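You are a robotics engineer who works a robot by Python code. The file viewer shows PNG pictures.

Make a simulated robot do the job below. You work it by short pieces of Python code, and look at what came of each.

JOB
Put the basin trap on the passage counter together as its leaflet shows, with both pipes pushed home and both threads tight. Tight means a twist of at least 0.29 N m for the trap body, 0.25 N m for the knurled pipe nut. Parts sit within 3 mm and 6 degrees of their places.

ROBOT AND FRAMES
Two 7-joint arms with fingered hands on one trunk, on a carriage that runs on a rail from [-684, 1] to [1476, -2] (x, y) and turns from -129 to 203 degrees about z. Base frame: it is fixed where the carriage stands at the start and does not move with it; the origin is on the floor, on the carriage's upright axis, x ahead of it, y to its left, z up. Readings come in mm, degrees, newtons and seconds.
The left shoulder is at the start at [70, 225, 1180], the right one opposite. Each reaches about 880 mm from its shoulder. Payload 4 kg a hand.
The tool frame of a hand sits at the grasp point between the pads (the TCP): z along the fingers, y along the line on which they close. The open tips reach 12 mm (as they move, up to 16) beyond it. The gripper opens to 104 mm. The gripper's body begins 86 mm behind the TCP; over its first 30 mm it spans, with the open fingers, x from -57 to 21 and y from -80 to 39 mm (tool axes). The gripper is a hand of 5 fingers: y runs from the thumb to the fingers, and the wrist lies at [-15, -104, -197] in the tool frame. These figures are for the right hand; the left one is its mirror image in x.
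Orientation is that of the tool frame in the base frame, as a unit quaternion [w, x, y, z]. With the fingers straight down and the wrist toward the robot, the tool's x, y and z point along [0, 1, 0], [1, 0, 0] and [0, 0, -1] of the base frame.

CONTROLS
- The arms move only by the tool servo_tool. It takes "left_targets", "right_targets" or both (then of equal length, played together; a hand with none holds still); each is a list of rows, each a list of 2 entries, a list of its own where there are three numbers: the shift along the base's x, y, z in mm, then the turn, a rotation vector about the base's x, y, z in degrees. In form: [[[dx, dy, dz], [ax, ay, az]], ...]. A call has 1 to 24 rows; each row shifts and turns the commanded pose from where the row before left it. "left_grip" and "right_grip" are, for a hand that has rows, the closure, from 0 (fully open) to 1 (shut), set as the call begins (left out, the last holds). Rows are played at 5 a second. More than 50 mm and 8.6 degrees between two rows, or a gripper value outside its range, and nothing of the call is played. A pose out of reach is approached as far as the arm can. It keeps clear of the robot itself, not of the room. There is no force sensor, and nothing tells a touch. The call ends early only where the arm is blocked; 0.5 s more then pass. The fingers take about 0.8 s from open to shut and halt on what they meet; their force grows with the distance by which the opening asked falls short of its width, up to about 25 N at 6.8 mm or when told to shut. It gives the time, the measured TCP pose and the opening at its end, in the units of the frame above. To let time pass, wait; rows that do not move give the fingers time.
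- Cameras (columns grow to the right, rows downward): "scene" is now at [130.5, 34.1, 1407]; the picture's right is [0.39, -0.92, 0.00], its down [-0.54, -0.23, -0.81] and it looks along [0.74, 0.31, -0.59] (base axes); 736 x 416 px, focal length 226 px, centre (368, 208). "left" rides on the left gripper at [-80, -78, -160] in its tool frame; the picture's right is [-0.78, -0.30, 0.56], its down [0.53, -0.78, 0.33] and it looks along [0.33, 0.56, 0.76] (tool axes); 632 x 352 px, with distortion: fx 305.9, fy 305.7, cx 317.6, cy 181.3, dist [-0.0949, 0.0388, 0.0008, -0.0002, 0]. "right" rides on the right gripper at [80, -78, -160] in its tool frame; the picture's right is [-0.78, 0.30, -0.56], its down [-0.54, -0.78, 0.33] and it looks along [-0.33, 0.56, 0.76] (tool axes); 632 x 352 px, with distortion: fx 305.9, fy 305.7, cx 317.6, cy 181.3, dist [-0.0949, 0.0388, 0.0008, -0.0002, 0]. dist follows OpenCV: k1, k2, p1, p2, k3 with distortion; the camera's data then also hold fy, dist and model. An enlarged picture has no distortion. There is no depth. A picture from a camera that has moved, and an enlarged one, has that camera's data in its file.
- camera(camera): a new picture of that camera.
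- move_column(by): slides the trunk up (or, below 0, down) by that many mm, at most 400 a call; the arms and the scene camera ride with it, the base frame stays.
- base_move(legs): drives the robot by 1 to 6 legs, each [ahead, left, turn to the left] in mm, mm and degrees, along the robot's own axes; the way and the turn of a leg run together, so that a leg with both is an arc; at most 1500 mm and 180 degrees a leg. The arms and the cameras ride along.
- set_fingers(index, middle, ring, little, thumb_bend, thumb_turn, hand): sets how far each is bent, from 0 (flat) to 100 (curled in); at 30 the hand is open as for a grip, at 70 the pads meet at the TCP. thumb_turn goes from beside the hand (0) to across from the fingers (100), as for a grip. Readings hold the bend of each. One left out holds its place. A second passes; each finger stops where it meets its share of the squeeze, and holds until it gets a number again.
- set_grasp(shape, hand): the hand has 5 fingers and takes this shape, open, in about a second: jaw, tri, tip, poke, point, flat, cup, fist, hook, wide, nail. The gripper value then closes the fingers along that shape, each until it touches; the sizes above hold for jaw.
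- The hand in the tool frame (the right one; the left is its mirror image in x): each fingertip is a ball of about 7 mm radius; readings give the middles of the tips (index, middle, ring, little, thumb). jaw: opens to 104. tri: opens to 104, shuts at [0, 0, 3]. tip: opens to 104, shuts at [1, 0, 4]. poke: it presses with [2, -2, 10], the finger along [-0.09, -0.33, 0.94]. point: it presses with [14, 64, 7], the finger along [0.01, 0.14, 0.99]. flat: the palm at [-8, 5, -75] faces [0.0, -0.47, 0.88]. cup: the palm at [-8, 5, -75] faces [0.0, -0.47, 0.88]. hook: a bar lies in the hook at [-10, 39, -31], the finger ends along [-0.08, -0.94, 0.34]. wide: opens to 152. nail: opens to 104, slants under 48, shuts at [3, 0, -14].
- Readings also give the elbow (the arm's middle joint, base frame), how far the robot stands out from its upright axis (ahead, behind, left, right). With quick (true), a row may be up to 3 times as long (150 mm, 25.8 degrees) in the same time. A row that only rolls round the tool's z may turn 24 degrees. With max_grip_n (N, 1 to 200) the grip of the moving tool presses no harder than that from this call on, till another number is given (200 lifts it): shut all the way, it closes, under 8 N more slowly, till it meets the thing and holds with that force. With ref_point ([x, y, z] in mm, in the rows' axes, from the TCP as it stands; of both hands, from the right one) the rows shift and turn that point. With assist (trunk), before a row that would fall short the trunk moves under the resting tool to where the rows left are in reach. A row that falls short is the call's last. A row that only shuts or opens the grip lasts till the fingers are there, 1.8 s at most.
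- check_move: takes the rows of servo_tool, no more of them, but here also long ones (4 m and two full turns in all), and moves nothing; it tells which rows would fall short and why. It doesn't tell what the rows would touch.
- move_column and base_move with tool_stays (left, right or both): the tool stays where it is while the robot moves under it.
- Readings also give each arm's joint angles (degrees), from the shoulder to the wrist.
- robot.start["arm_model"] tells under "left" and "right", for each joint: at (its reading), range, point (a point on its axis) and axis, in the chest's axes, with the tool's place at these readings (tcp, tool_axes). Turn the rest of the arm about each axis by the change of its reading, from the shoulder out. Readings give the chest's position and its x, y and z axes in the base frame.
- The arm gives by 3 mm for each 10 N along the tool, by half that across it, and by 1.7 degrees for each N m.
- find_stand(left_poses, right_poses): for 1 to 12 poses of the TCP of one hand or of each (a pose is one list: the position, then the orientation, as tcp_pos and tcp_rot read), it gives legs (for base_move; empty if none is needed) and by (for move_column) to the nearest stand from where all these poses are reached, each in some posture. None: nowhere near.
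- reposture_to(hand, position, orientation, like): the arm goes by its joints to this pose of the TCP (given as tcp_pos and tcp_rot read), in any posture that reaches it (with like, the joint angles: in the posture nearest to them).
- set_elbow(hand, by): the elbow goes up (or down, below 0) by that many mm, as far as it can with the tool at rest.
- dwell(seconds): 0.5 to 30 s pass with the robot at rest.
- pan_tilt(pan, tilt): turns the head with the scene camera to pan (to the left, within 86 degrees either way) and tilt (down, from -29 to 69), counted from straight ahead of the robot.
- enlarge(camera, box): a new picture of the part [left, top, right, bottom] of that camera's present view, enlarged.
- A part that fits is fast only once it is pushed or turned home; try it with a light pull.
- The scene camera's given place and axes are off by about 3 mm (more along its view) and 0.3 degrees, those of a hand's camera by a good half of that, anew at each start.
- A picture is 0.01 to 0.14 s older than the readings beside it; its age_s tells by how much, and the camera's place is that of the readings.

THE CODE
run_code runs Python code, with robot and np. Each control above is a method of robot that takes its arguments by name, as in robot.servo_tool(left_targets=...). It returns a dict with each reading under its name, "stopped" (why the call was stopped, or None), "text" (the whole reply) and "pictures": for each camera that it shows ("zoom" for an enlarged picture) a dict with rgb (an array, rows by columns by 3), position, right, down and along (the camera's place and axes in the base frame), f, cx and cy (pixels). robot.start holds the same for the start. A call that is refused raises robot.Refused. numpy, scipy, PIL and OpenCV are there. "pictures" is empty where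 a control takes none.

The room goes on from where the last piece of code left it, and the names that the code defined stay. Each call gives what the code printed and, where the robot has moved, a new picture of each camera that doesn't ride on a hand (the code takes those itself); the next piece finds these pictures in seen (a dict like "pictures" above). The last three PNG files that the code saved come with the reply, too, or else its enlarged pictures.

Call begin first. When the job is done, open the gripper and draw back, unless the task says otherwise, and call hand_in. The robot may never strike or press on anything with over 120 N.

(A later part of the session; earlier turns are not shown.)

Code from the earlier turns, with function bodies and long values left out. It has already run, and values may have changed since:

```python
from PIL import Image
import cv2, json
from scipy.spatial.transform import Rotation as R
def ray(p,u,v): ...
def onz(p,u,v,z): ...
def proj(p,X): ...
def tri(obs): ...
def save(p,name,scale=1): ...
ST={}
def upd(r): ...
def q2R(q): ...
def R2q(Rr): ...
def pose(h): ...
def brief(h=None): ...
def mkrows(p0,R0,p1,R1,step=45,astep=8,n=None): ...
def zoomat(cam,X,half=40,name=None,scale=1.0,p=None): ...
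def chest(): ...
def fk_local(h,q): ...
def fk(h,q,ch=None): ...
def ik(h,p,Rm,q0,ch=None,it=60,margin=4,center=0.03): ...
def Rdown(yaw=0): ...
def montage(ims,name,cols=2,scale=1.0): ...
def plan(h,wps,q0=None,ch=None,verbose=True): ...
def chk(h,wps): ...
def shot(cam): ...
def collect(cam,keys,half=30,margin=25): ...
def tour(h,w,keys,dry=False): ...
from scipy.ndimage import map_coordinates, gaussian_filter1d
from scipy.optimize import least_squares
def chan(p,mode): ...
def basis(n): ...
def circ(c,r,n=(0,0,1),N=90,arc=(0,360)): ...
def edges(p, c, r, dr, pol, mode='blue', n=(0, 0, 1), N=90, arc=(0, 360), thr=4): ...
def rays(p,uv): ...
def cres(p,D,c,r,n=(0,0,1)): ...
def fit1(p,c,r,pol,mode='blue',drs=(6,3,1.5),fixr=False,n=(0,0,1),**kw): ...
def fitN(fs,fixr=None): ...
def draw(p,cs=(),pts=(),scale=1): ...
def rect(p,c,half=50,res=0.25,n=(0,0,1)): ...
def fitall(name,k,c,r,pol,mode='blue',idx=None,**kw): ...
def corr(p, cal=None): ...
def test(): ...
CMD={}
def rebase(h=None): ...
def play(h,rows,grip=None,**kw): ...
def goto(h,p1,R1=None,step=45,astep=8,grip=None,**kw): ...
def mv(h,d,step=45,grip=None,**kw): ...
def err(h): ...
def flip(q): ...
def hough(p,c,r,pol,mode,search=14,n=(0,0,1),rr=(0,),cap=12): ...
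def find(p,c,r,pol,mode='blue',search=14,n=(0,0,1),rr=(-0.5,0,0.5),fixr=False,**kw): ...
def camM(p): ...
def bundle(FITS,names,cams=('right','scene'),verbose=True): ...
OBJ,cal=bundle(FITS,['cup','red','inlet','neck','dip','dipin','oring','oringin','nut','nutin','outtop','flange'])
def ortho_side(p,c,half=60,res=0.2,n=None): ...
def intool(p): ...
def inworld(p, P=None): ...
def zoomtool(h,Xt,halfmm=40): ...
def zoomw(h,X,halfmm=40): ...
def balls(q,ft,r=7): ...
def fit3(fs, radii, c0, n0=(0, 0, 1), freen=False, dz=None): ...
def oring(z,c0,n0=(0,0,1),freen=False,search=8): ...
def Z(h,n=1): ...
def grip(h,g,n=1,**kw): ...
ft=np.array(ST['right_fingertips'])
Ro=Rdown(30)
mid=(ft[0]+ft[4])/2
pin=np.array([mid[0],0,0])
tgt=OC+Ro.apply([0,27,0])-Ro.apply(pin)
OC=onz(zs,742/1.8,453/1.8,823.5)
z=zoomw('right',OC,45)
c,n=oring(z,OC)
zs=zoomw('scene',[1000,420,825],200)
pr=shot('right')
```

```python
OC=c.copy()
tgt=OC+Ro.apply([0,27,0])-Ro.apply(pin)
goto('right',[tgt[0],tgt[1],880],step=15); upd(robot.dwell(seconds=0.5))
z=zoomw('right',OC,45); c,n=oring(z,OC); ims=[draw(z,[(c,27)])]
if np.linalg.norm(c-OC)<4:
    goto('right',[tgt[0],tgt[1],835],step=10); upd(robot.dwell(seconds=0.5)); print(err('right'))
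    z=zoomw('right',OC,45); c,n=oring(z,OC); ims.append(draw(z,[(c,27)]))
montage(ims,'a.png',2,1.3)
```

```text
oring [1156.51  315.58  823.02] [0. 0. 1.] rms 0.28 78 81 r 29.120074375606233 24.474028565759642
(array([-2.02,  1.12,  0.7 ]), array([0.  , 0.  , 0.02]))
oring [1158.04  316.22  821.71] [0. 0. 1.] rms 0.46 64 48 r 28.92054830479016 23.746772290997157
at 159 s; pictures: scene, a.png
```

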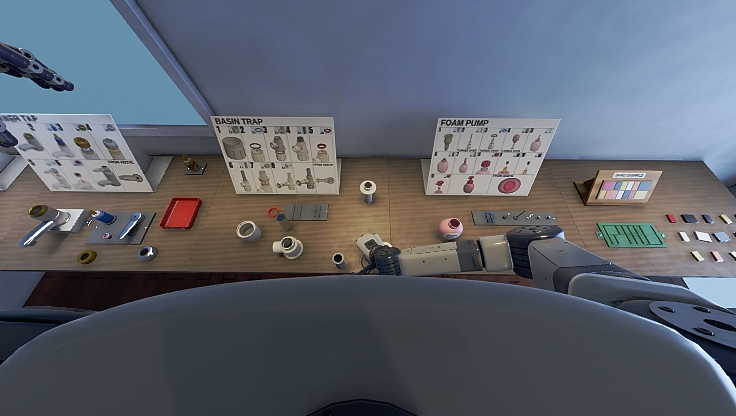

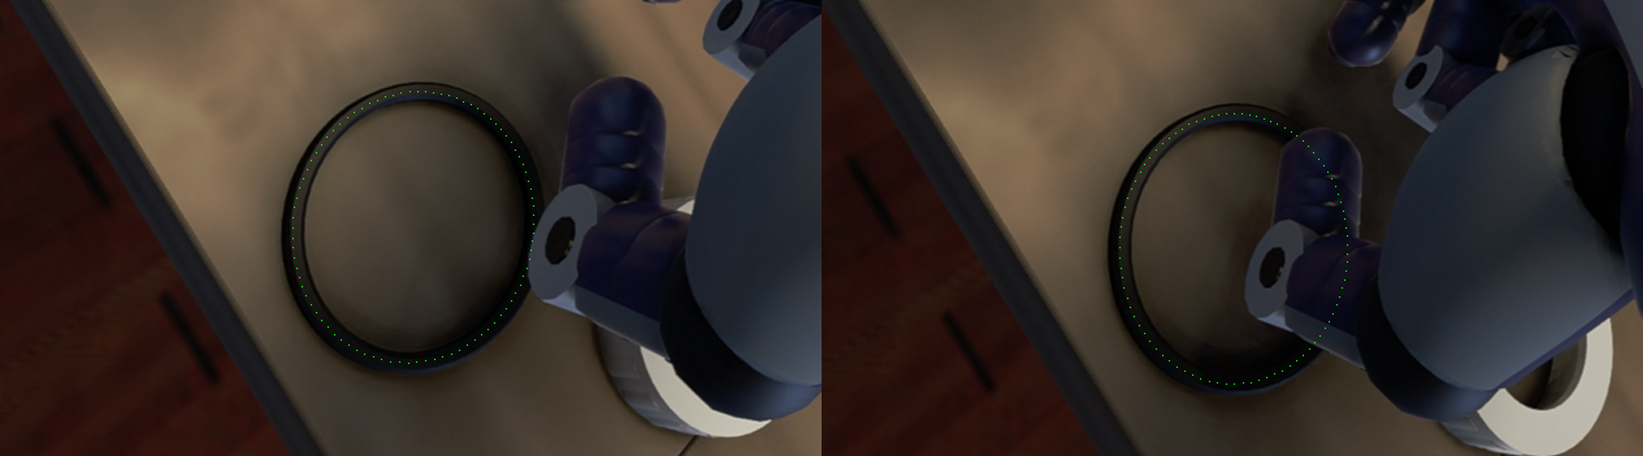

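```python
OC=np.array([1157.0,315.5,823.3])
tgt=OC+Ro.apply([0,27,0])-Ro.apply(pin)
ims=[]
for zt in (822,818,816,814.5,813):
    goto('right',[tgt[0],tgt[1],zt],step=5); upd(robot.dwell(seconds=0.5))
    z=zoomw('right',OC,45); a=find(z,OC,29.3,1,'r',4,thr=2,fixr=True,arc=(90,300))
    print(zt,err('right')[0],a['c'],a['nin'],np.array(ST['right_fingertips'])[[0,4]].tolist()); ims.append(draw(z,[(a['c'],29.3)]))
montage(ims[1:],'a.png',2,1.3)
```

```text
822 [ 0.16  0.84 -0.5 ] [1156.81  315.58  823.3 ] 87 [[2.9, 14.0, -13.9], [1.8, -16.3, -15.2]]
818 [-2.04  2.14 -0.8 ] [1157.82  314.66  823.3 ] 90 [[2.9, 14.0, -13.9], [1.8, -16.3, -15.2]]
816 [-1.34  2.04 -0.8 ] [1156.82  314.84  823.3 ] 84 [[2.9, 14.0, -13.9], [1.8, -16.3, -15.2]]
814.5 [-0.94  2.44 -0.7 ] [1157.    314.05  823.3 ] 73 [[2.9, 14.0, -13.9], [1.8, -16.3, -15.2]]
813 [-0.94  2.14  0.4 ] [1156.87  313.99  823.3 ] 90 [[3.0, 16.0, -14.0], [1.8, -16.3, -15.2]]
at 165 s; pictures: scene, a.png
```

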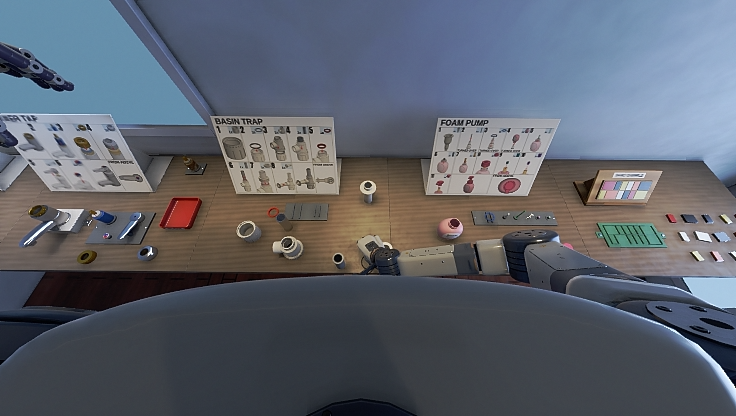

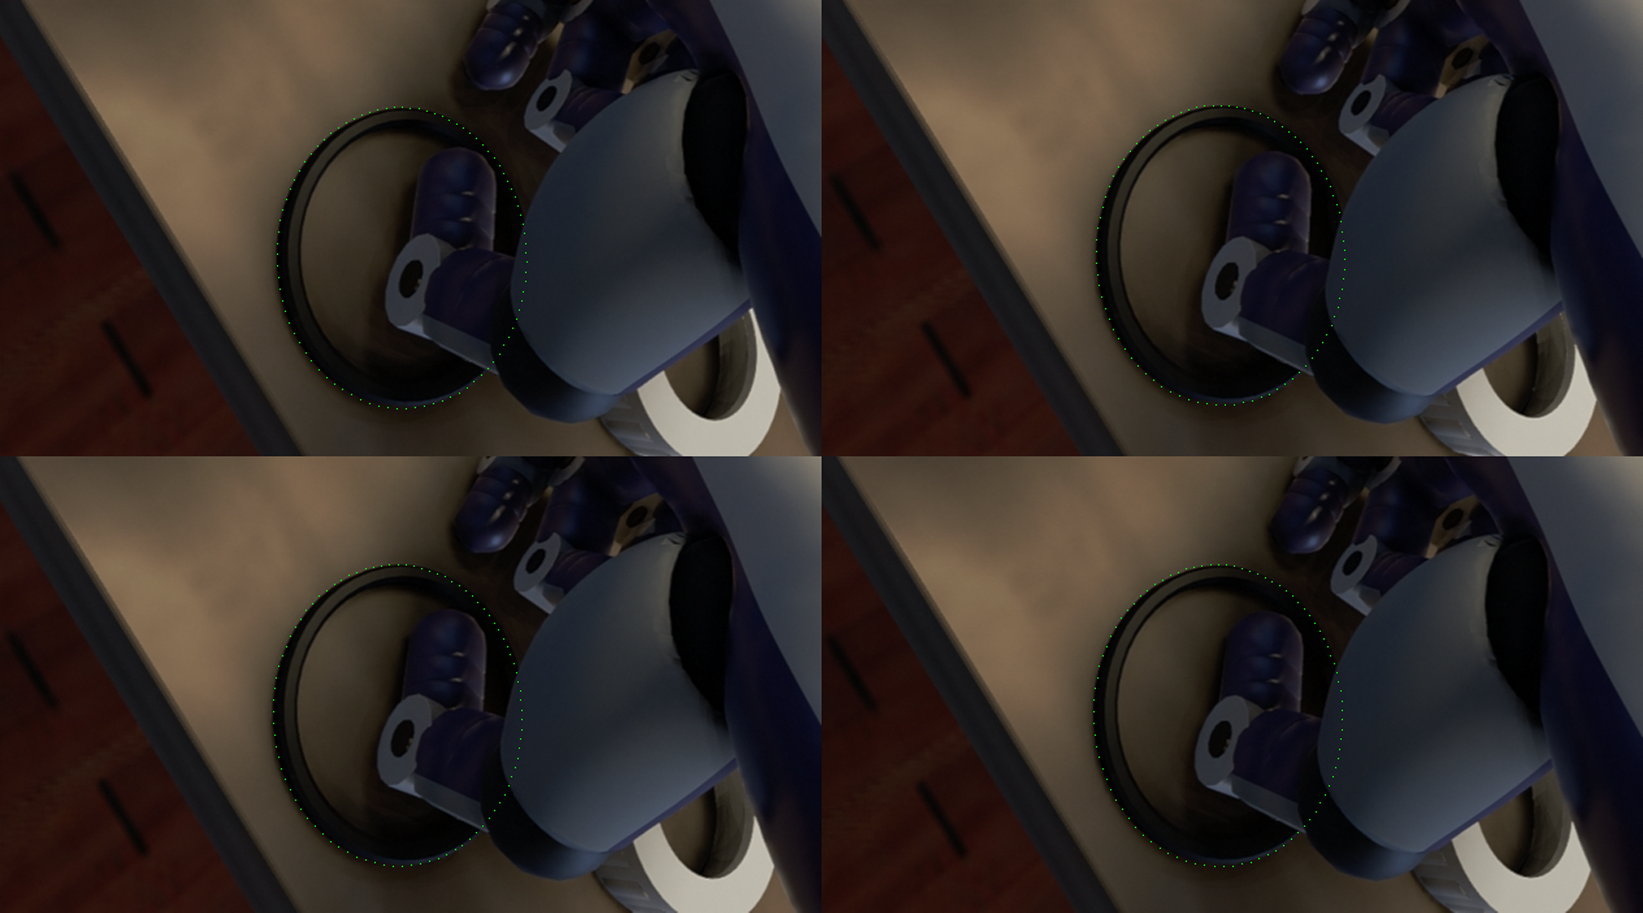

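```python
def tips(h='right'): return np.array(ST[h+'_fingertips'])
grip('right',1.0,1,max_grip_n=5); upd(robot.dwell(seconds=0.5)); print(ST['right_grip_width'],tips()[[0,4]].tolist(),err('right'))
ims=[zoomtool('right',[2,-20,-9],45)]
mv('right',[0,0,16],step=8); upd(robot.dwell(seconds=0.5)); print(ST['right_grip_width'],tips()[[0,4]].tolist())
ims.append(zoomtool('right',[2,-20,-9],45))
montage(ims,'a.png',2,1.3)
```

```text
2.3 [[3.4, 5.1, -14.8], [2.1, -9.9, -15.9]] (array([-0.94,  1.74,  0.  ]), array([-0.11, -0.03,  0.02]))
0.0 [[4.4, 4.9, -13.7], [3.0, -8.7, -15.1]]
at 169 s; pictures: scene, a.png
```

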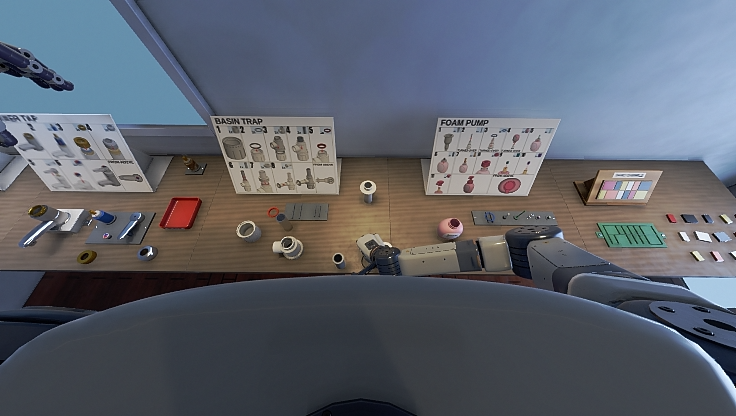

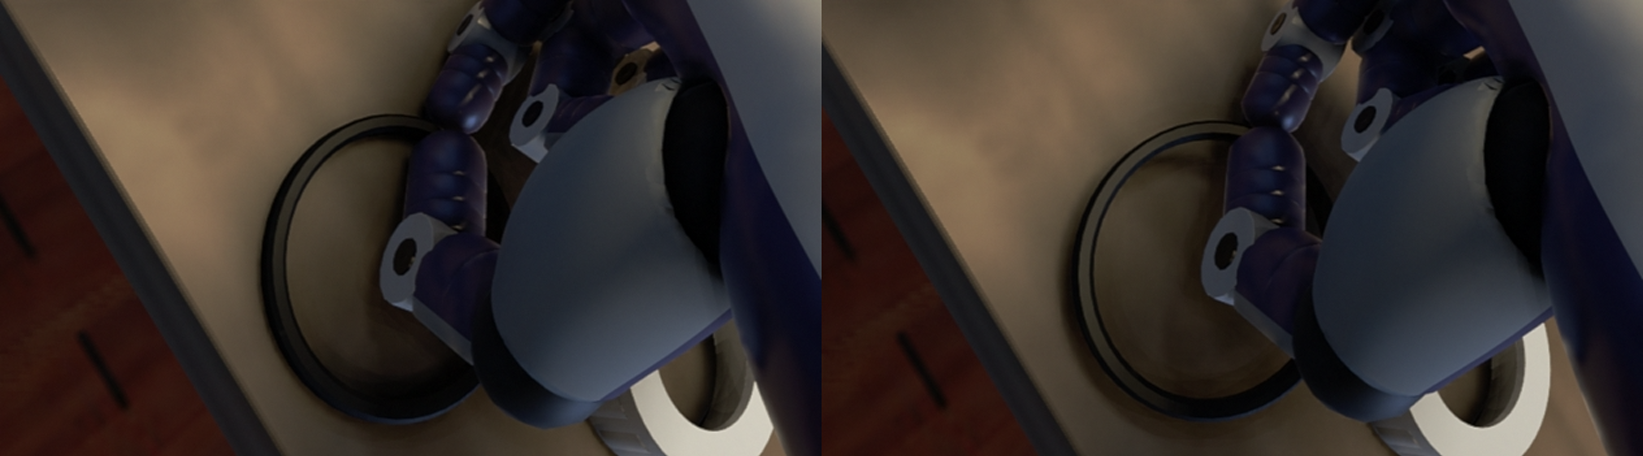

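```python
def ringtool(c0,n0):
    z=intool(zoomtool('right',c0,45)); best=None
    for tilt in (0,8,16,24,32,45):
        n=R.from_euler('x',-tilt,degrees=True).apply([0,0,1.]); c=np.array([3,-2,-9.])+R.from_euler('x',-tilt,degrees=True).apply([0,-27,0])
        c2,r2,s=hough(z,c,29.3,1,'r',4,n)
        if best is None or s>best[0]: best=(s,c2,n,tilt)
    s,c,n,tilt=best; print('tilt guess',tilt,c)
    for it in range(2):
        a=fit1(z,c,29.3,1,'r',drs=(2,1.2),n=n,thr=2,fixr=True); b=fit1(z,c,24.6,-1,'r',drs=(2,1.2),n=n,thr=2,fixr=True)
        c,n,e=fit3([a,b],[29.3,24.6],c,n,True)
    print(c,n,e,a['nin'],b['nin']); return z,c,n
z,c,n=ringtool([2,-25,-5],None); ims=[draw(z,[(c,27,n)])]
mv('right',[0,0,16],step=8); upd(robot.dwell(seconds=0.5)); print(ST['right_grip_width'],tips()[[0,4]].tolist())
z,c,n=ringtool([2,-25,-5],None); ims.append(draw(z,[(c,27,n)]))
montage(ims,'a.png',2,1.3)
```

```text
tilt guess 0 [  3.8 -32.6  -9. ]
[  5.1  -32.28  -8.48] [-0.02  0.    1.  ] 0.5343184387712299 49 39
0.0 [[4.4, 4.9, -13.7], [3.0, -8.7, -15.1]]
tilt guess 8 [  1.4  -28.74  -5.24]
[  1.58 -28.66  -4.22] [-0.02  0.1   0.99] 0.3554153442558309 48 53
at 170 s; pictures: scene, a.png
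```

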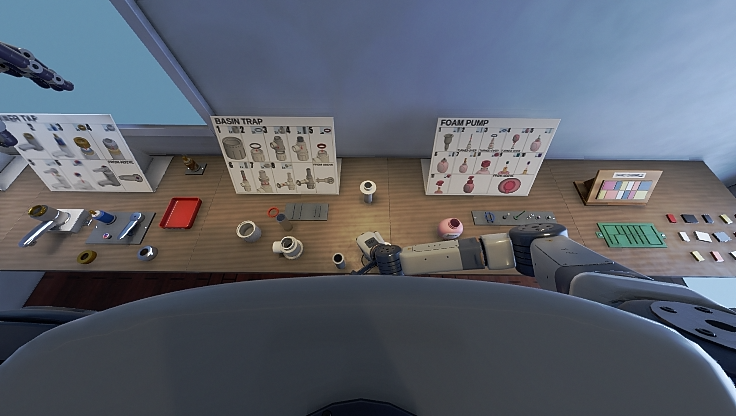

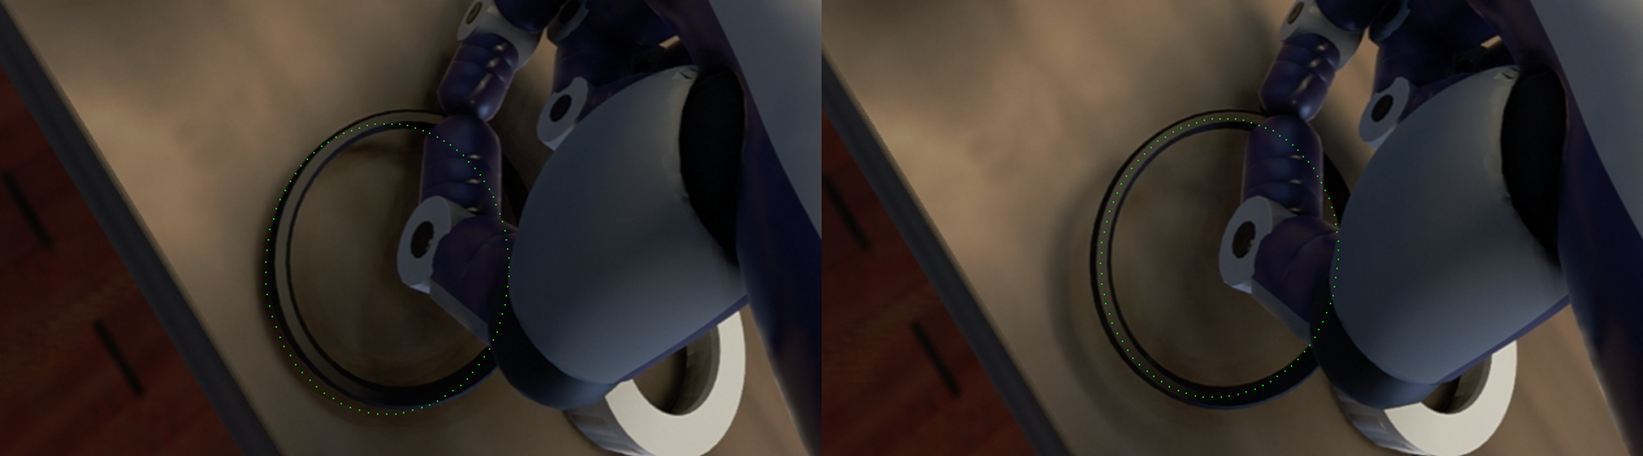

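```python
goto('right',[1130,400,950],step=15)
r=upd(robot.base_move(legs=[[0,370,0]])); print(r['stopped'],ST['robot x, y, heading']); upd(robot.dwell(seconds=1)); rebase(); brief()
z,c,n=ringtool([2,-25,-5],None); pr=shot('right')
montage([draw(z,[(c,27,n)]),pr],'a.png',2,1.3)
```

```text
None [777.3, -1.1, 91.1]
left pos [ 287.   389.7 1395.1] x [-1.   -0.01 -0.  ] y [-0.01  1.    0.  ] z [-0.  0. -1.] w 103.5 J [-8.7, 76.5, 52.0, 115.4, 83.8, -98.9, 14.7]
right pos [755.5 401.6 950.3] x [-0.86 -0.5   0.  ] y [-0.5   0.86  0.  ] z [-0. -0. -1.] w 0.0 J [48.7, 26.8, -98.4, 108.6, 9.9, -63.1, 72.0]
t 176.6 stopped None
tilt guess 16 [  1.4  -27.95  -1.56]
[  1.13 -27.43   1.18] [-0.06  0.2   0.98] 0.47967136874923494 52 51
at 177 s; pictures: scene, a.png
```

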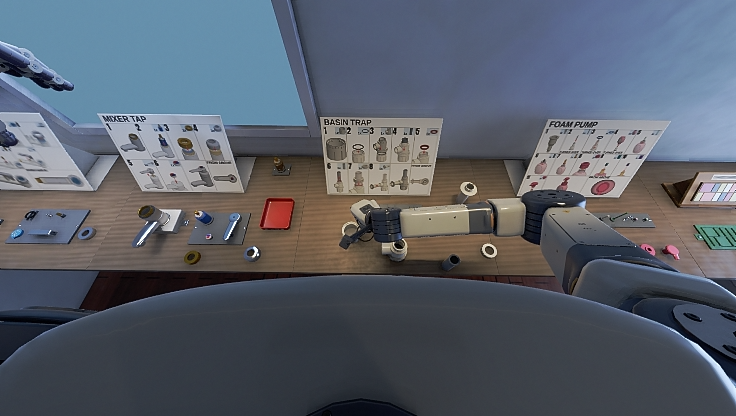

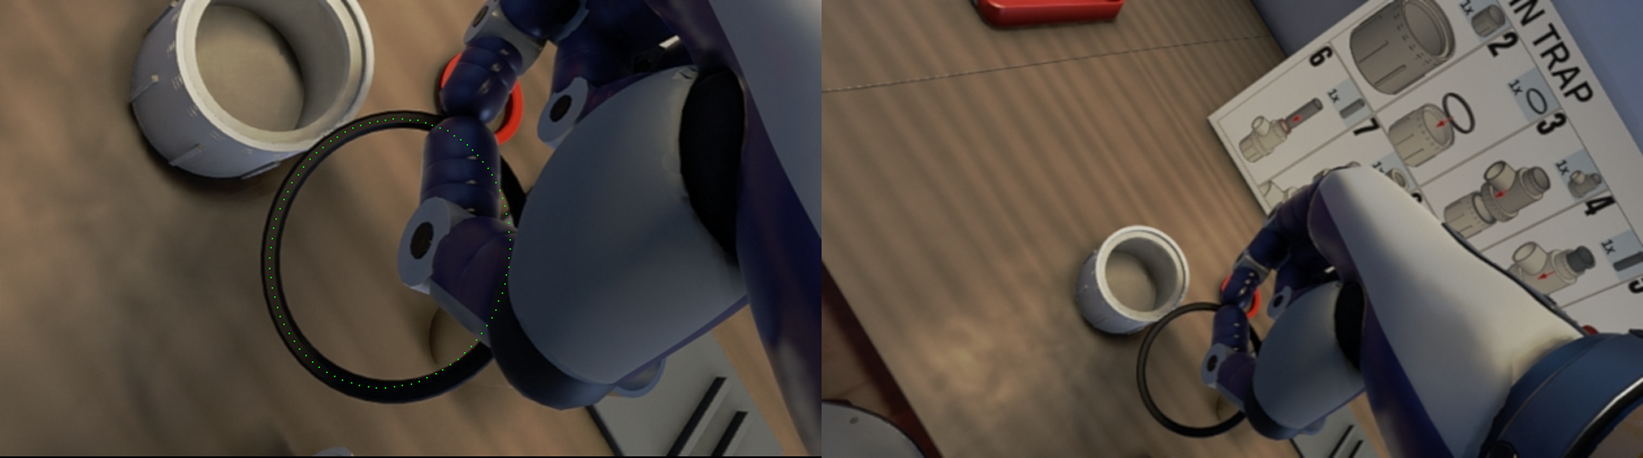

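```python
def band(p,c,n,r=27,w=5.5,N=90,mode='r',thr=2.5):
    I=chan(p,mode);H,W=I.shape;rs=np.arange(r-w,r+w,0.1);out=[]
    for d in circ([0,0,0],1,n,N):
        uv=proj(p,np.array(c)+np.outer(rs,d))
        if uv[:,0].min()<1 or uv[:,1].min()<1 or uv[:,0].max()>W-2 or uv[:,1].max()>H-2: continue
        v=map_coordinates(I,[uv[:,1]-0.5,uv[:,0]-0.5],order=1); lv=np.log(v+15)*40
        g=gaussian_filter1d(lv,2.5,order=1,mode='nearest')*10; best=(0,0,0)
        for k in range(38,62,1):
            s=np.minimum(-g[:-k],g[k:]); i=s.argmax()
            sc=s[i]+0.1*(g[i+k]-g[i])
            if s[i]>thr and sc>best[0]: best=(sc,i,i+k)
        if best[0]>0: out.append(uv[(best[1]+best[2])//2])
    uv=np.array(out); return dict(p=p,uv=uv,D=rays(p,uv))
def fitband(ps,c,n,pinch=None):
    for it in range(3):
        fs=[band(p,c,n) for p in ps]; e1,e2,n0=basis(n)
        def un(x):
            m=n0+x[3]*e1+x[4]*e2; return x[:3],m/np.linalg.norm(m)
        def fun(x):
            cc,m=un(x); o=[cres(f['p'],f['D'],cc,27,m) for f in fs]
            if pinch is not None: d=pinch-cc; o.append([0.3*(d@m),0.3*(np.linalg.norm(d)-27)])
            return np.concatenate(o)
        s=least_squares(fun,np.r_[c,0,0],loss='cauchy',f_scale=0.25); c,n=un(s.x)
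    print('band',c,n,'inl',int((np.abs(s.fun)<0.4).sum()),'/',len(s.fun)); return c,n
CUP=OBJ['cup'][:3].copy()
ct,nt=fitband([z],c,n,np.array([3.5,-2,-8.5]))
tilt=np.degrees(np.arctan2(nt[1],nt[2])); print('tilt',tilt)
R1=Ro*R.from_euler('x',min(tilt,18)*0.9,degrees=True); print(R1.apply(nt),R1.apply(ct))
goto('right',CUP+[0,0,30]-R1.apply(ct),R1,step=15,astep=4); upd(robot.dwell(seconds=0.5))
zr=zoomtool('right',ct+[0,0,12],55); zt=intool(zr); ct,nt=fitband([zt],ct,nt,np.array([3.5,-2,-8.5]))
zw=inworld(zr); f=find(zw,CUP,32,-1,'blue',6,fixr=True); print('cup',f['c'],f['nin'])
p,Rr=CMD['right']; print('ring world',p+Rr.apply(ct),Rr.apply(nt))
zs=zoomw('scene',CUP,40)
montage([draw(zw,[(p+Rr.apply(ct),27,Rr.apply(nt)),(f['c'],32)]),draw(zs,[(p+Rr.apply(ct),27,Rr.apply(nt)),(f['c'],32)])],'a.png',2,1.2)
```

```text
band [  0.97 -27.58   1.6 ] [-0.07  0.1   0.99] inl 50 / 83
tilt 5.837725862895218
[ 0.06  0.05 -1.  ] [ 12.97 -24.4    0.93]
band [  0.89 -27.43   2.27] [-0.1   0.07  0.99] inl 49 / 85
cup [716.99 415.39 875.99] 69
ring world [717.59 417.07 905.31] [ 0.09  0.03 -0.99]
at 179 s; pictures: scene, a.png
```

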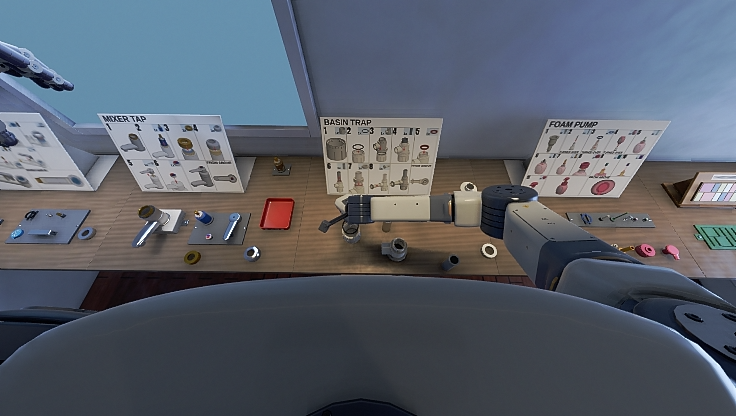

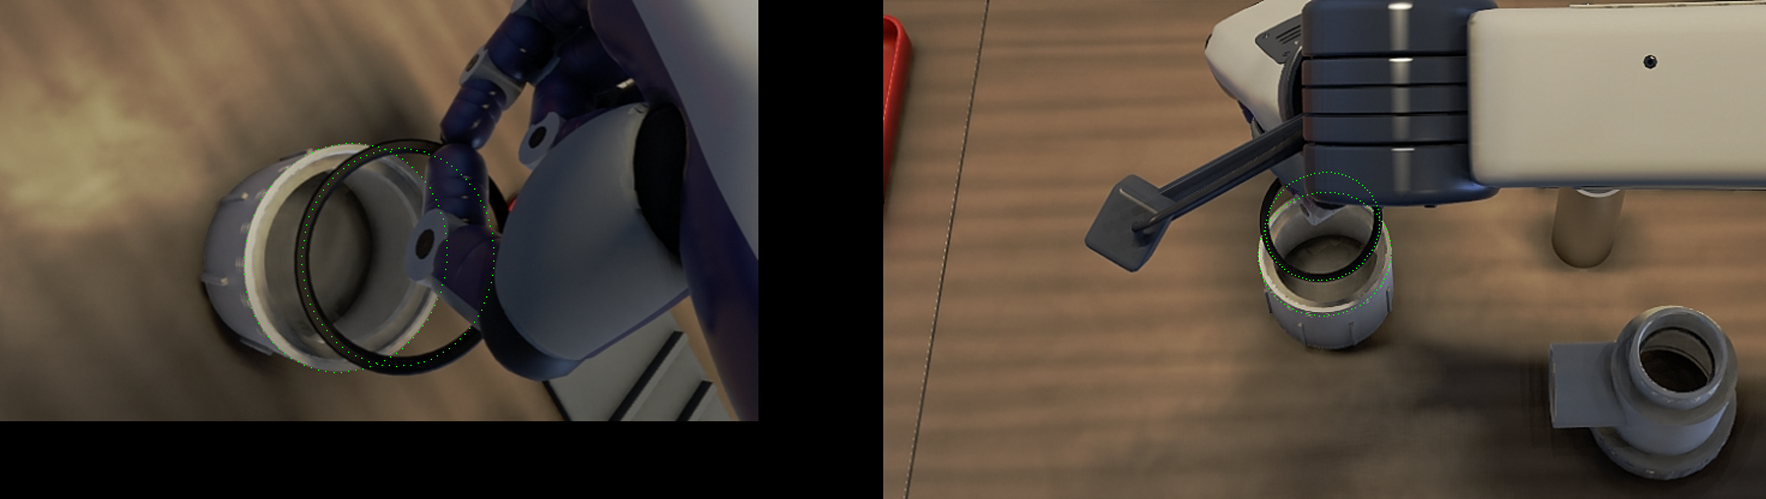

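```python
from scipy.optimize import minimize
def ringscore(ps,Ls,c,n):
    s=0
    for p,L in zip(ps,Ls):
        X=circ(c,27,n,72); v=X-p['position']; v/=np.linalg.norm(v,axis=1)[:,None]
        t=np.roll(X,-1,0)-np.roll(X,1,0); w=np.cross(v,t); w/=np.linalg.norm(w,axis=1)[:,None]
        def S(Y):
            uv=proj(p,Y); return map_coordinates(L,[uv[:,1]-0.5,uv[:,0]-0.5],order=1,mode='nearest')
        a=S(X+w*2.9)-S(X+w*1.3); b=S(X-w*2.9)-S(X-w*1.3)
        s+=np.mean(np.tanh(a/0.6)+np.tanh(b/0.6))
    return s
def fitring(ps,c,n,tries=14):
    Ls=[cv2.GaussianBlur(np.log(p['rgb'][...,0].astype(float)+15),(0,0),1.2) for p in ps]; e1,e2,n0=basis(n); rng=np.random.default_rng(0); res=[]
    def un(x):
        m=n0+x[3]/27*e1+x[4]/27*e2; return c+x[:3],m/np.linalg.norm(m)
    for k in range(tries):
        x0=rng.normal(0,[1,1,1.5,3,3])
        s=minimize(lambda x:-ringscore(ps,Ls,*un(x)),x0,method='Nelder-Mead',options=dict(initial_simplex=np.vstack([x0,x0+np.eye(5)*1.5]),xatol=0.03,fatol=1e-3,maxfev=400)); res.append((s.fun,*un(s.x)))
    res.sort(key=lambda t:t[0]); print([(round(a,2),b.round(1).tolist(),c_.round(2).tolist()) for a,b,c_ in res[:3]]); return res[0][1:]
fs_=find(zs,f['c'],32,-1,'blue',4,fixr=True); print('cup in scene',fs_['c'],fs_['nin'])
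zs2=dict(zs); zs2['position']=zs['position']+f['c']-fs_['c']
cw,nw=fitring([zw,zs2],p+Rr.apply(ct),Rr.apply(nt))
print(Rr.inv().apply(cw-p),Rr.inv().apply(nw))
montage([draw(zw,[(cw,27,nw),(f['c'],32)],scale=1.3),draw(zs2,[(cw,27,nw),(f['c'],32)],scale=2)[200:700,400:1100]],'a.png',2)
```

```text
cup in scene [716.85 417.   875.99] 55
[(np.float64(-2.42), [717.1, 416.3, 910.0], [0.13, 0.3, -0.95]), (np.float64(-2.42), [717.1, 416.3, 910.0], [0.13, 0.3, -0.95]), (np.float64(-2.42), [717.1, 416.3, 910.0], [0.13, 0.3, -0.95])]
[  1.66 -28.31  -2.34] [-0.26  0.28  0.92]
at 179 s; pictures: a.png
```

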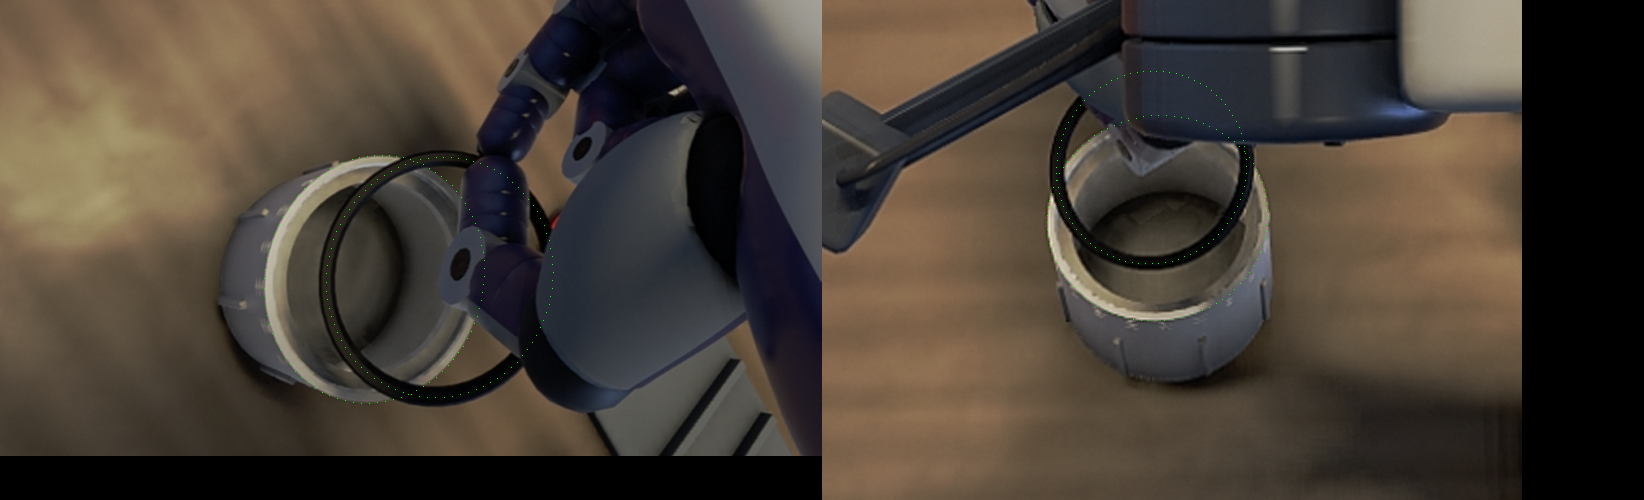

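```python
def rot_between(a,b):
    a=np.array(a,float)/np.linalg.norm(a);b=np.array(b,float)/np.linalg.norm(b);ax=np.cross(a,b);s=np.linalg.norm(ax)
    return R.from_rotvec(ax/s*np.arctan2(s,a@b)) if s>1e-9 else R.identity()
def measure_ring(cw,nw):
    zw=zoomw('right',cw+[0,0,-5],50); zs=zoomw('scene',CUP,40)
    f=find(zw,CUP,32,-1,'blue',5,fixr=True); g=find(zs,f['c'],32,-1,'blue',4,fixr=True); print('cup',f['c'],f['nin'],g['c'],g['nin'])
    zs2=dict(zs); zs2['position']=zs['position']+f['c']-g['c']
    cw,nw=fitring([zw,zs2],cw,nw,8)
    montage([draw(zw,[(cw,27,nw),(f['c'],32)],scale=1.3),draw(zs2,[(cw,27,nw),(f['c'],32)],scale=2)[200:700,400:1100]],'a.png',2)
    return cw,nw,f['c']
p,Rr=CMD['right']; ct=Rr.inv().apply(cw-p); nt=Rr.inv().apply(nw)
R2=rot_between(nw,[0,0,-1])*Rr; c2=np.array([*f['c'][:2],CUP[2]+12])
chk('right',[(c2-R2.apply(ct),R2)])
r=goto('right',c2-R2.apply(ct),R2,step=8,astep=4); upd(robot.dwell(seconds=0.5)); print(err('right'))
cw,nw,cc=measure_ring(c2,np.array([0,0,-1.]))
```

```text
every row is in reach
right fingertips at the last pose, as now bent (base frame): [[699.0, 445.0, 890.0], [717.0, 460.0, 929.0], [733.0, 469.0, 932.0], [743.0, 475.0, 934.0], [708.0, 435.0, 895.0]]
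(array([ 0.17,  1.84, -0.53]), array([ 0.21, -0.  ,  0.28]))
cup [716.99 416.16 875.99] 54 [716.89 417.11 875.99] 57
[(np.float64(-2.65), [717.1, 415.4, 884.8], [0.02, 0.01, -1.0]), (np.float64(-2.65), [717.1, 415.4, 884.8], [0.02, 0.01, -1.0]), (np.float64(-2.65), [717.1, 415.4, 884.8], [0.02, 0.01, -1.0])]
at 181 s; pictures: scene, a.png
```

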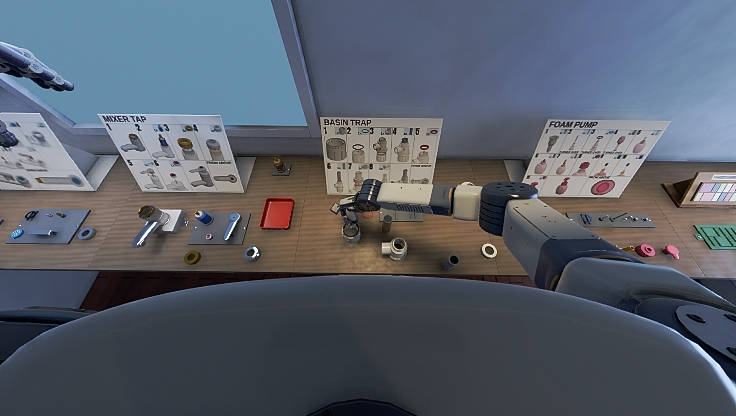

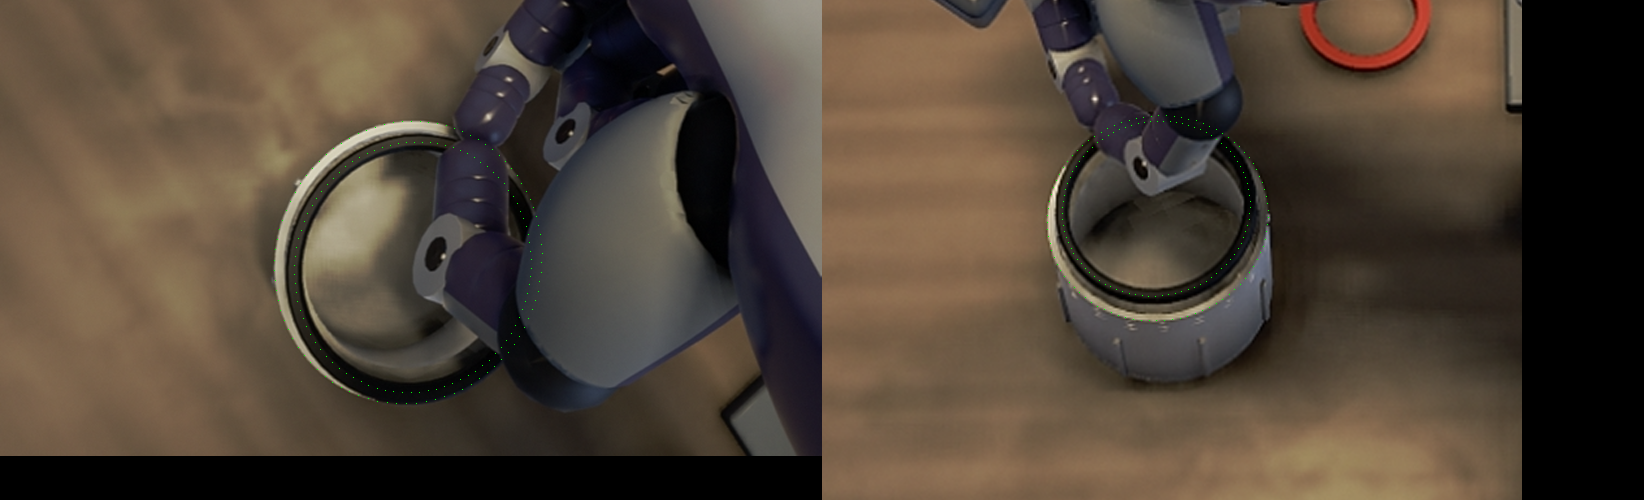

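```python
d=np.array([*(cc-cw)[:2],-6.0]); mv('right',d,step=3); upd(robot.dwell(seconds=0.5)); print(err('right'),tips()[[0,4]].tolist())
cw,nw,cc=measure_ring(cw+d,nw)
```

```text
(array([ 1.02,  0.16, -0.53]), array([ 0.21, -0.  ,  0.28])) [[4.6, 4.0, -14.2], [3.0, -8.7, -15.1]]
cup [716.02 416.89 875.99] 66 [716.78 417.07 875.99] 61
[(np.float64(-2.72), [717.0, 416.1, 879.3], [0.02, 0.01, -1.0]), (np.float64(-2.72), [717.0, 416.1, 879.2], [0.02, 0.01, -1.0]), (np.float64(-2.72), [717.0, 416.1, 879.3], [0.01, 0.01, -1.0])]
at 183 s; pictures: scene, a.png
```

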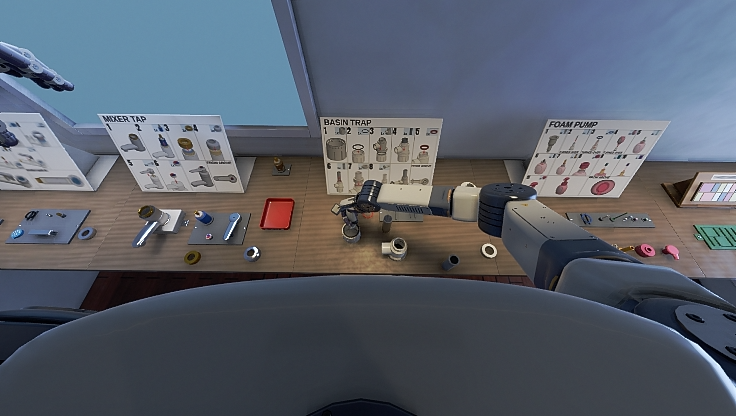

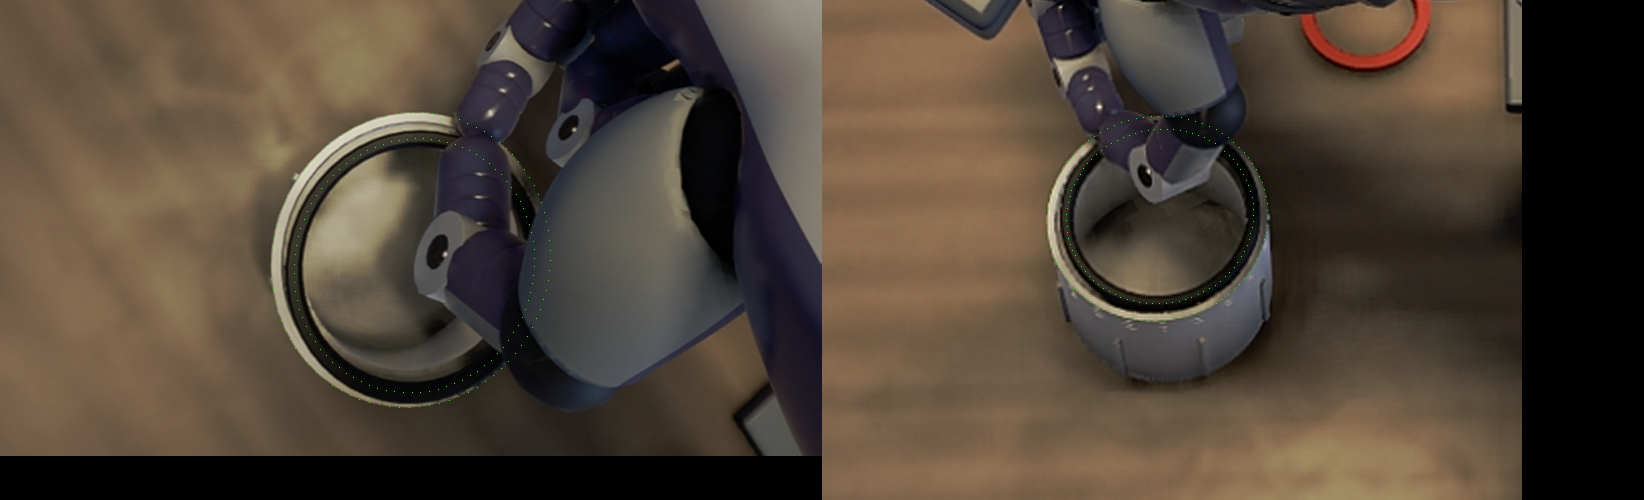

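```python
d=np.array([-0.9,0.7,0]); mv('right',d,step=3); upd(robot.dwell(seconds=0.5)); print(err('right'),tips()[[0,4]].tolist())
cw,nw,cc=measure_ring(cw+d,nw)
```

```text
(array([0.42, 1.76, 0.37]), array([ 0.21, -0.  ,  0.28])) [[4.6, 4.0, -14.2], [3.0, -8.7, -15.1]]
cup [716.02 416.51 875.99] 68 [716.83 417.1  875.99] 62
[(np.float64(-2.67), [716.1, 416.7, 879.2], [0.02, 0.03, -1.0]), (np.float64(-2.67), [716.1, 416.7, 879.2], [0.02, 0.03, -1.0]), (np.float64(-2.67), [716.1, 416.7, 879.1], [0.02, 0.03, -1.0])]
at 184 s; pictures: scene, a.png
```

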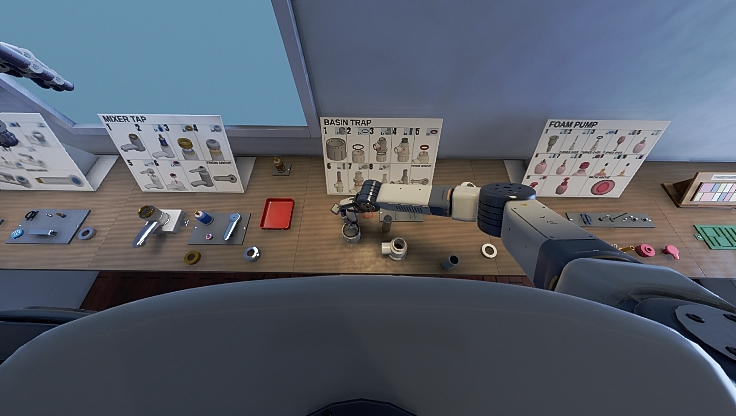

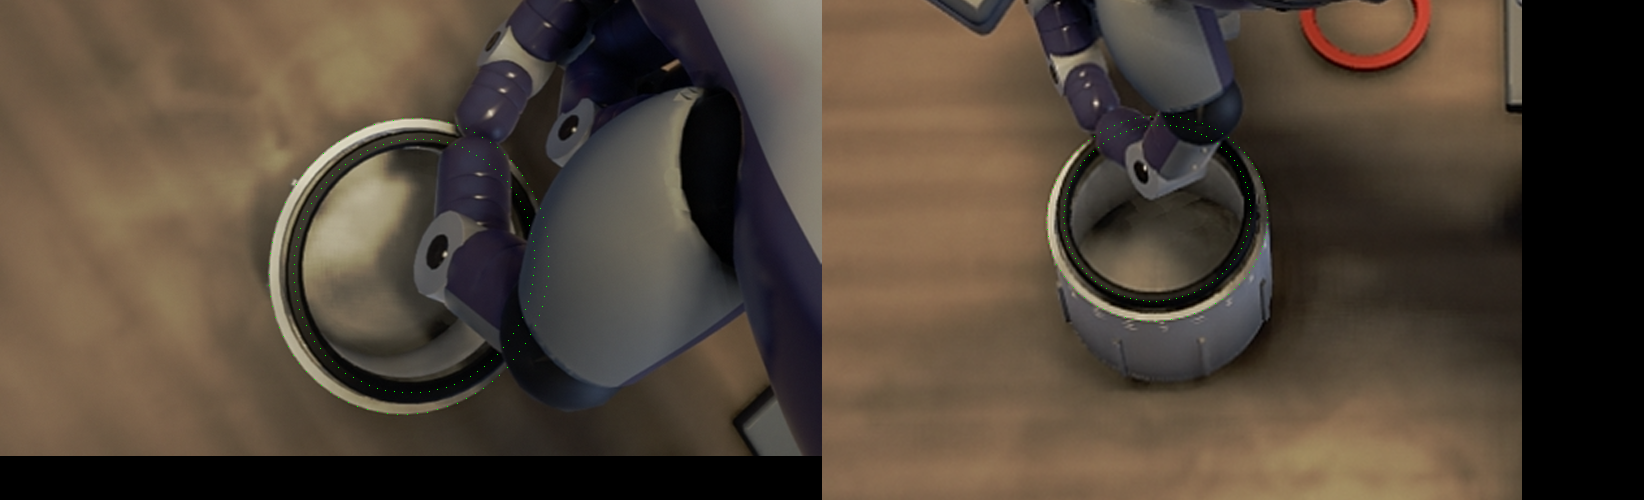

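```python
grip('right',0.91,1); upd(robot.dwell(seconds=0.5)); print(ST['right_grip_width'],tips()[[0,4]].tolist())
cw,nw,cc=measure_ring(cw-[0,0,3],nw); Image.open('a.png').save('b.png')
mv('right',[0,0,12],step=4); upd(robot.dwell(seconds=0.5))
cw,nw,cc=measure_ring(cw,nw)
```

```text
11.0 [[3.5, 12.0, -13.7], [3.3, -13.4, -15.0]]
cup [716.05 416.55 875.99] 73 [716.74 417.06 875.99] 70
[(np.float64(-2.91), [716.4, 417.3, 874.8], [-0.01, -0.0, -1.0]), (np.float64(-2.91), [716.4, 417.3, 874.8], [-0.01, -0.0, -1.0]), (np.float64(-2.91), [716.4, 417.3, 874.8], [-0.01, -0.0, -1.0])]
cup [716.18 417.55 875.99] 74 [716.74 417.04 875.99] 71
[(np.float64(-2.87), [716.5, 418.3, 874.4], [-0.01, 0.0, -1.0]), (np.float64(-2.87), [716.5, 418.3, 874.5], [-0.01, -0.0, -1.0]), (np.float64(-2.87), [716.5, 418.3, 874.5], [-0.01, -0.0, -1.0])]
at 188 s; pictures: scene, b.png, a.png
```

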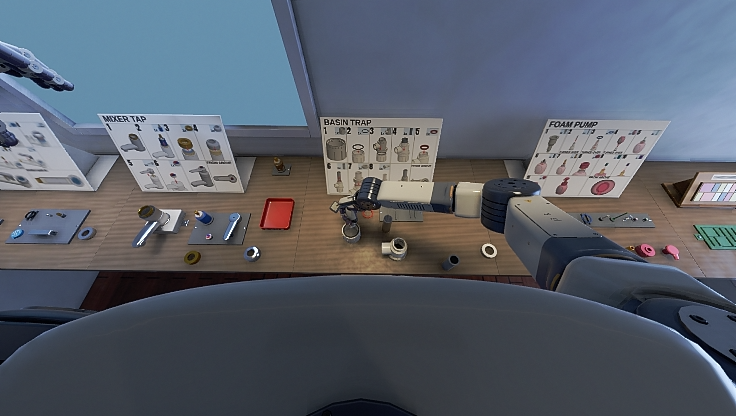

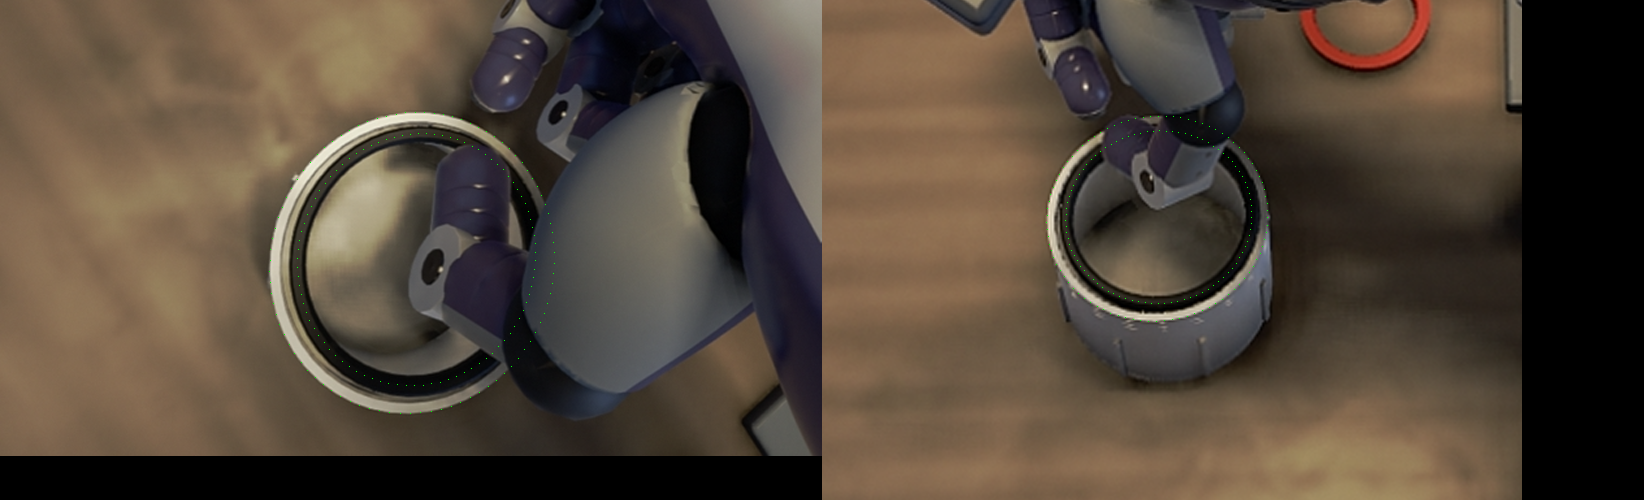

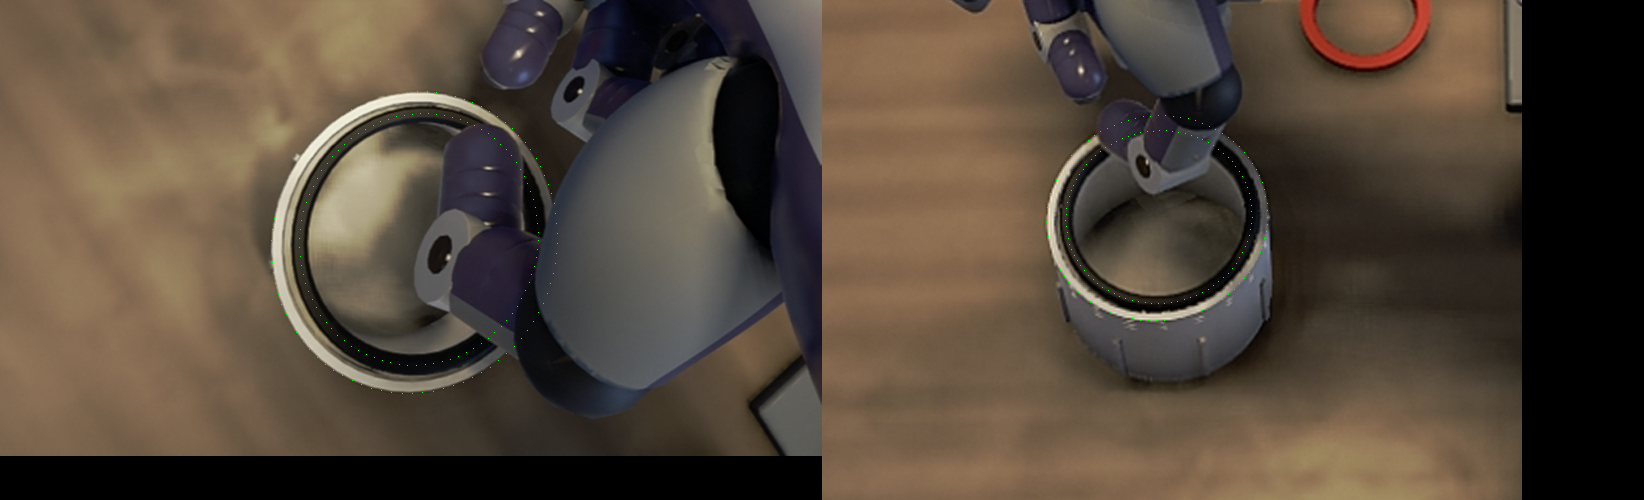

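```python
mv('right',[0,0,80],step=20); goto('right',[900,380,1000],Rdown(60))
upd(robot.set_grasp(shape='tri',hand='right')); grip('right',0.2,2,max_grip_n=200)
def Rside(h,az,th):
    a=np.array([np.cos(np.radians(az)),np.sin(np.radians(az)),0]);c,s=np.cos(np.radians(th)),np.sin(np.radians(th));U=np.array([0,0,1.])
    z=a*c-U*s; x=(-U*c-a*s) if h=='left' else (U*c+a*s)
    return R.from_matrix(np.stack([x,np.cross(z,x),z],1))
def plan(h,wps,q0=None,ch=None):
    q=np.array(q0 if q0 is not None else ST[h+'_joint angles'],float); p0,R0=CMD[h]
    for p1,R1 in wps:
        n=len(mkrows(p0,R0,p1,R1)); rv=(R1*R0.inv()).as_rotvec(); worst=0
        for i in range(1,n+1):
            q,e,ea,el=ik(h,p0+(np.array(p1)-p0)*i/n,R.from_rotvec(rv*i/n)*R0,q,ch,it=20); worst=max(worst,e,ea)
        print(np.array(p1),'err %.1f'%worst,q.round(0),el.round(0))
        p0,R0=np.array(p1,float),R1
    return q
w=[([450,430,1250],Rdown(-45)),([560,420,1080],Rside('left',0,60)),([600,417,960],Rside('left',0,40)),([717,417,849],Rside('left',0,40))]
plan('left',w); chk('left',w)
```

```text
[ 450  430 1250] err 0.0 [ -9.  96.   8. 122. 105. -50. -17.] [ 212.   86. 1466.]
[ 560  420 1080] err 3.2 [-62. 127.  10. 128. -29. -29. 168.] [ 277.  253. 1511.]
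[600 417 960] err 124.0 [-62. 125.   5. 131. -26. -30. 168.] [ 270.  244. 1506.]
[717 417 849] err 257.1 [-62. 143.  13. 132.  -8. -30. 168.] [ 345.  314. 1543.]
every row is in reach
left fingertips at the last pose, as now bent (base frame): [[724.0, 475.0, 851.0], [714.0, 475.0, 837.0], [700.0, 476.0, 826.0], [675.0, 474.0, 827.0], [719.0, 358.0, 847.0]]
at 195 s; pictures: scene
```

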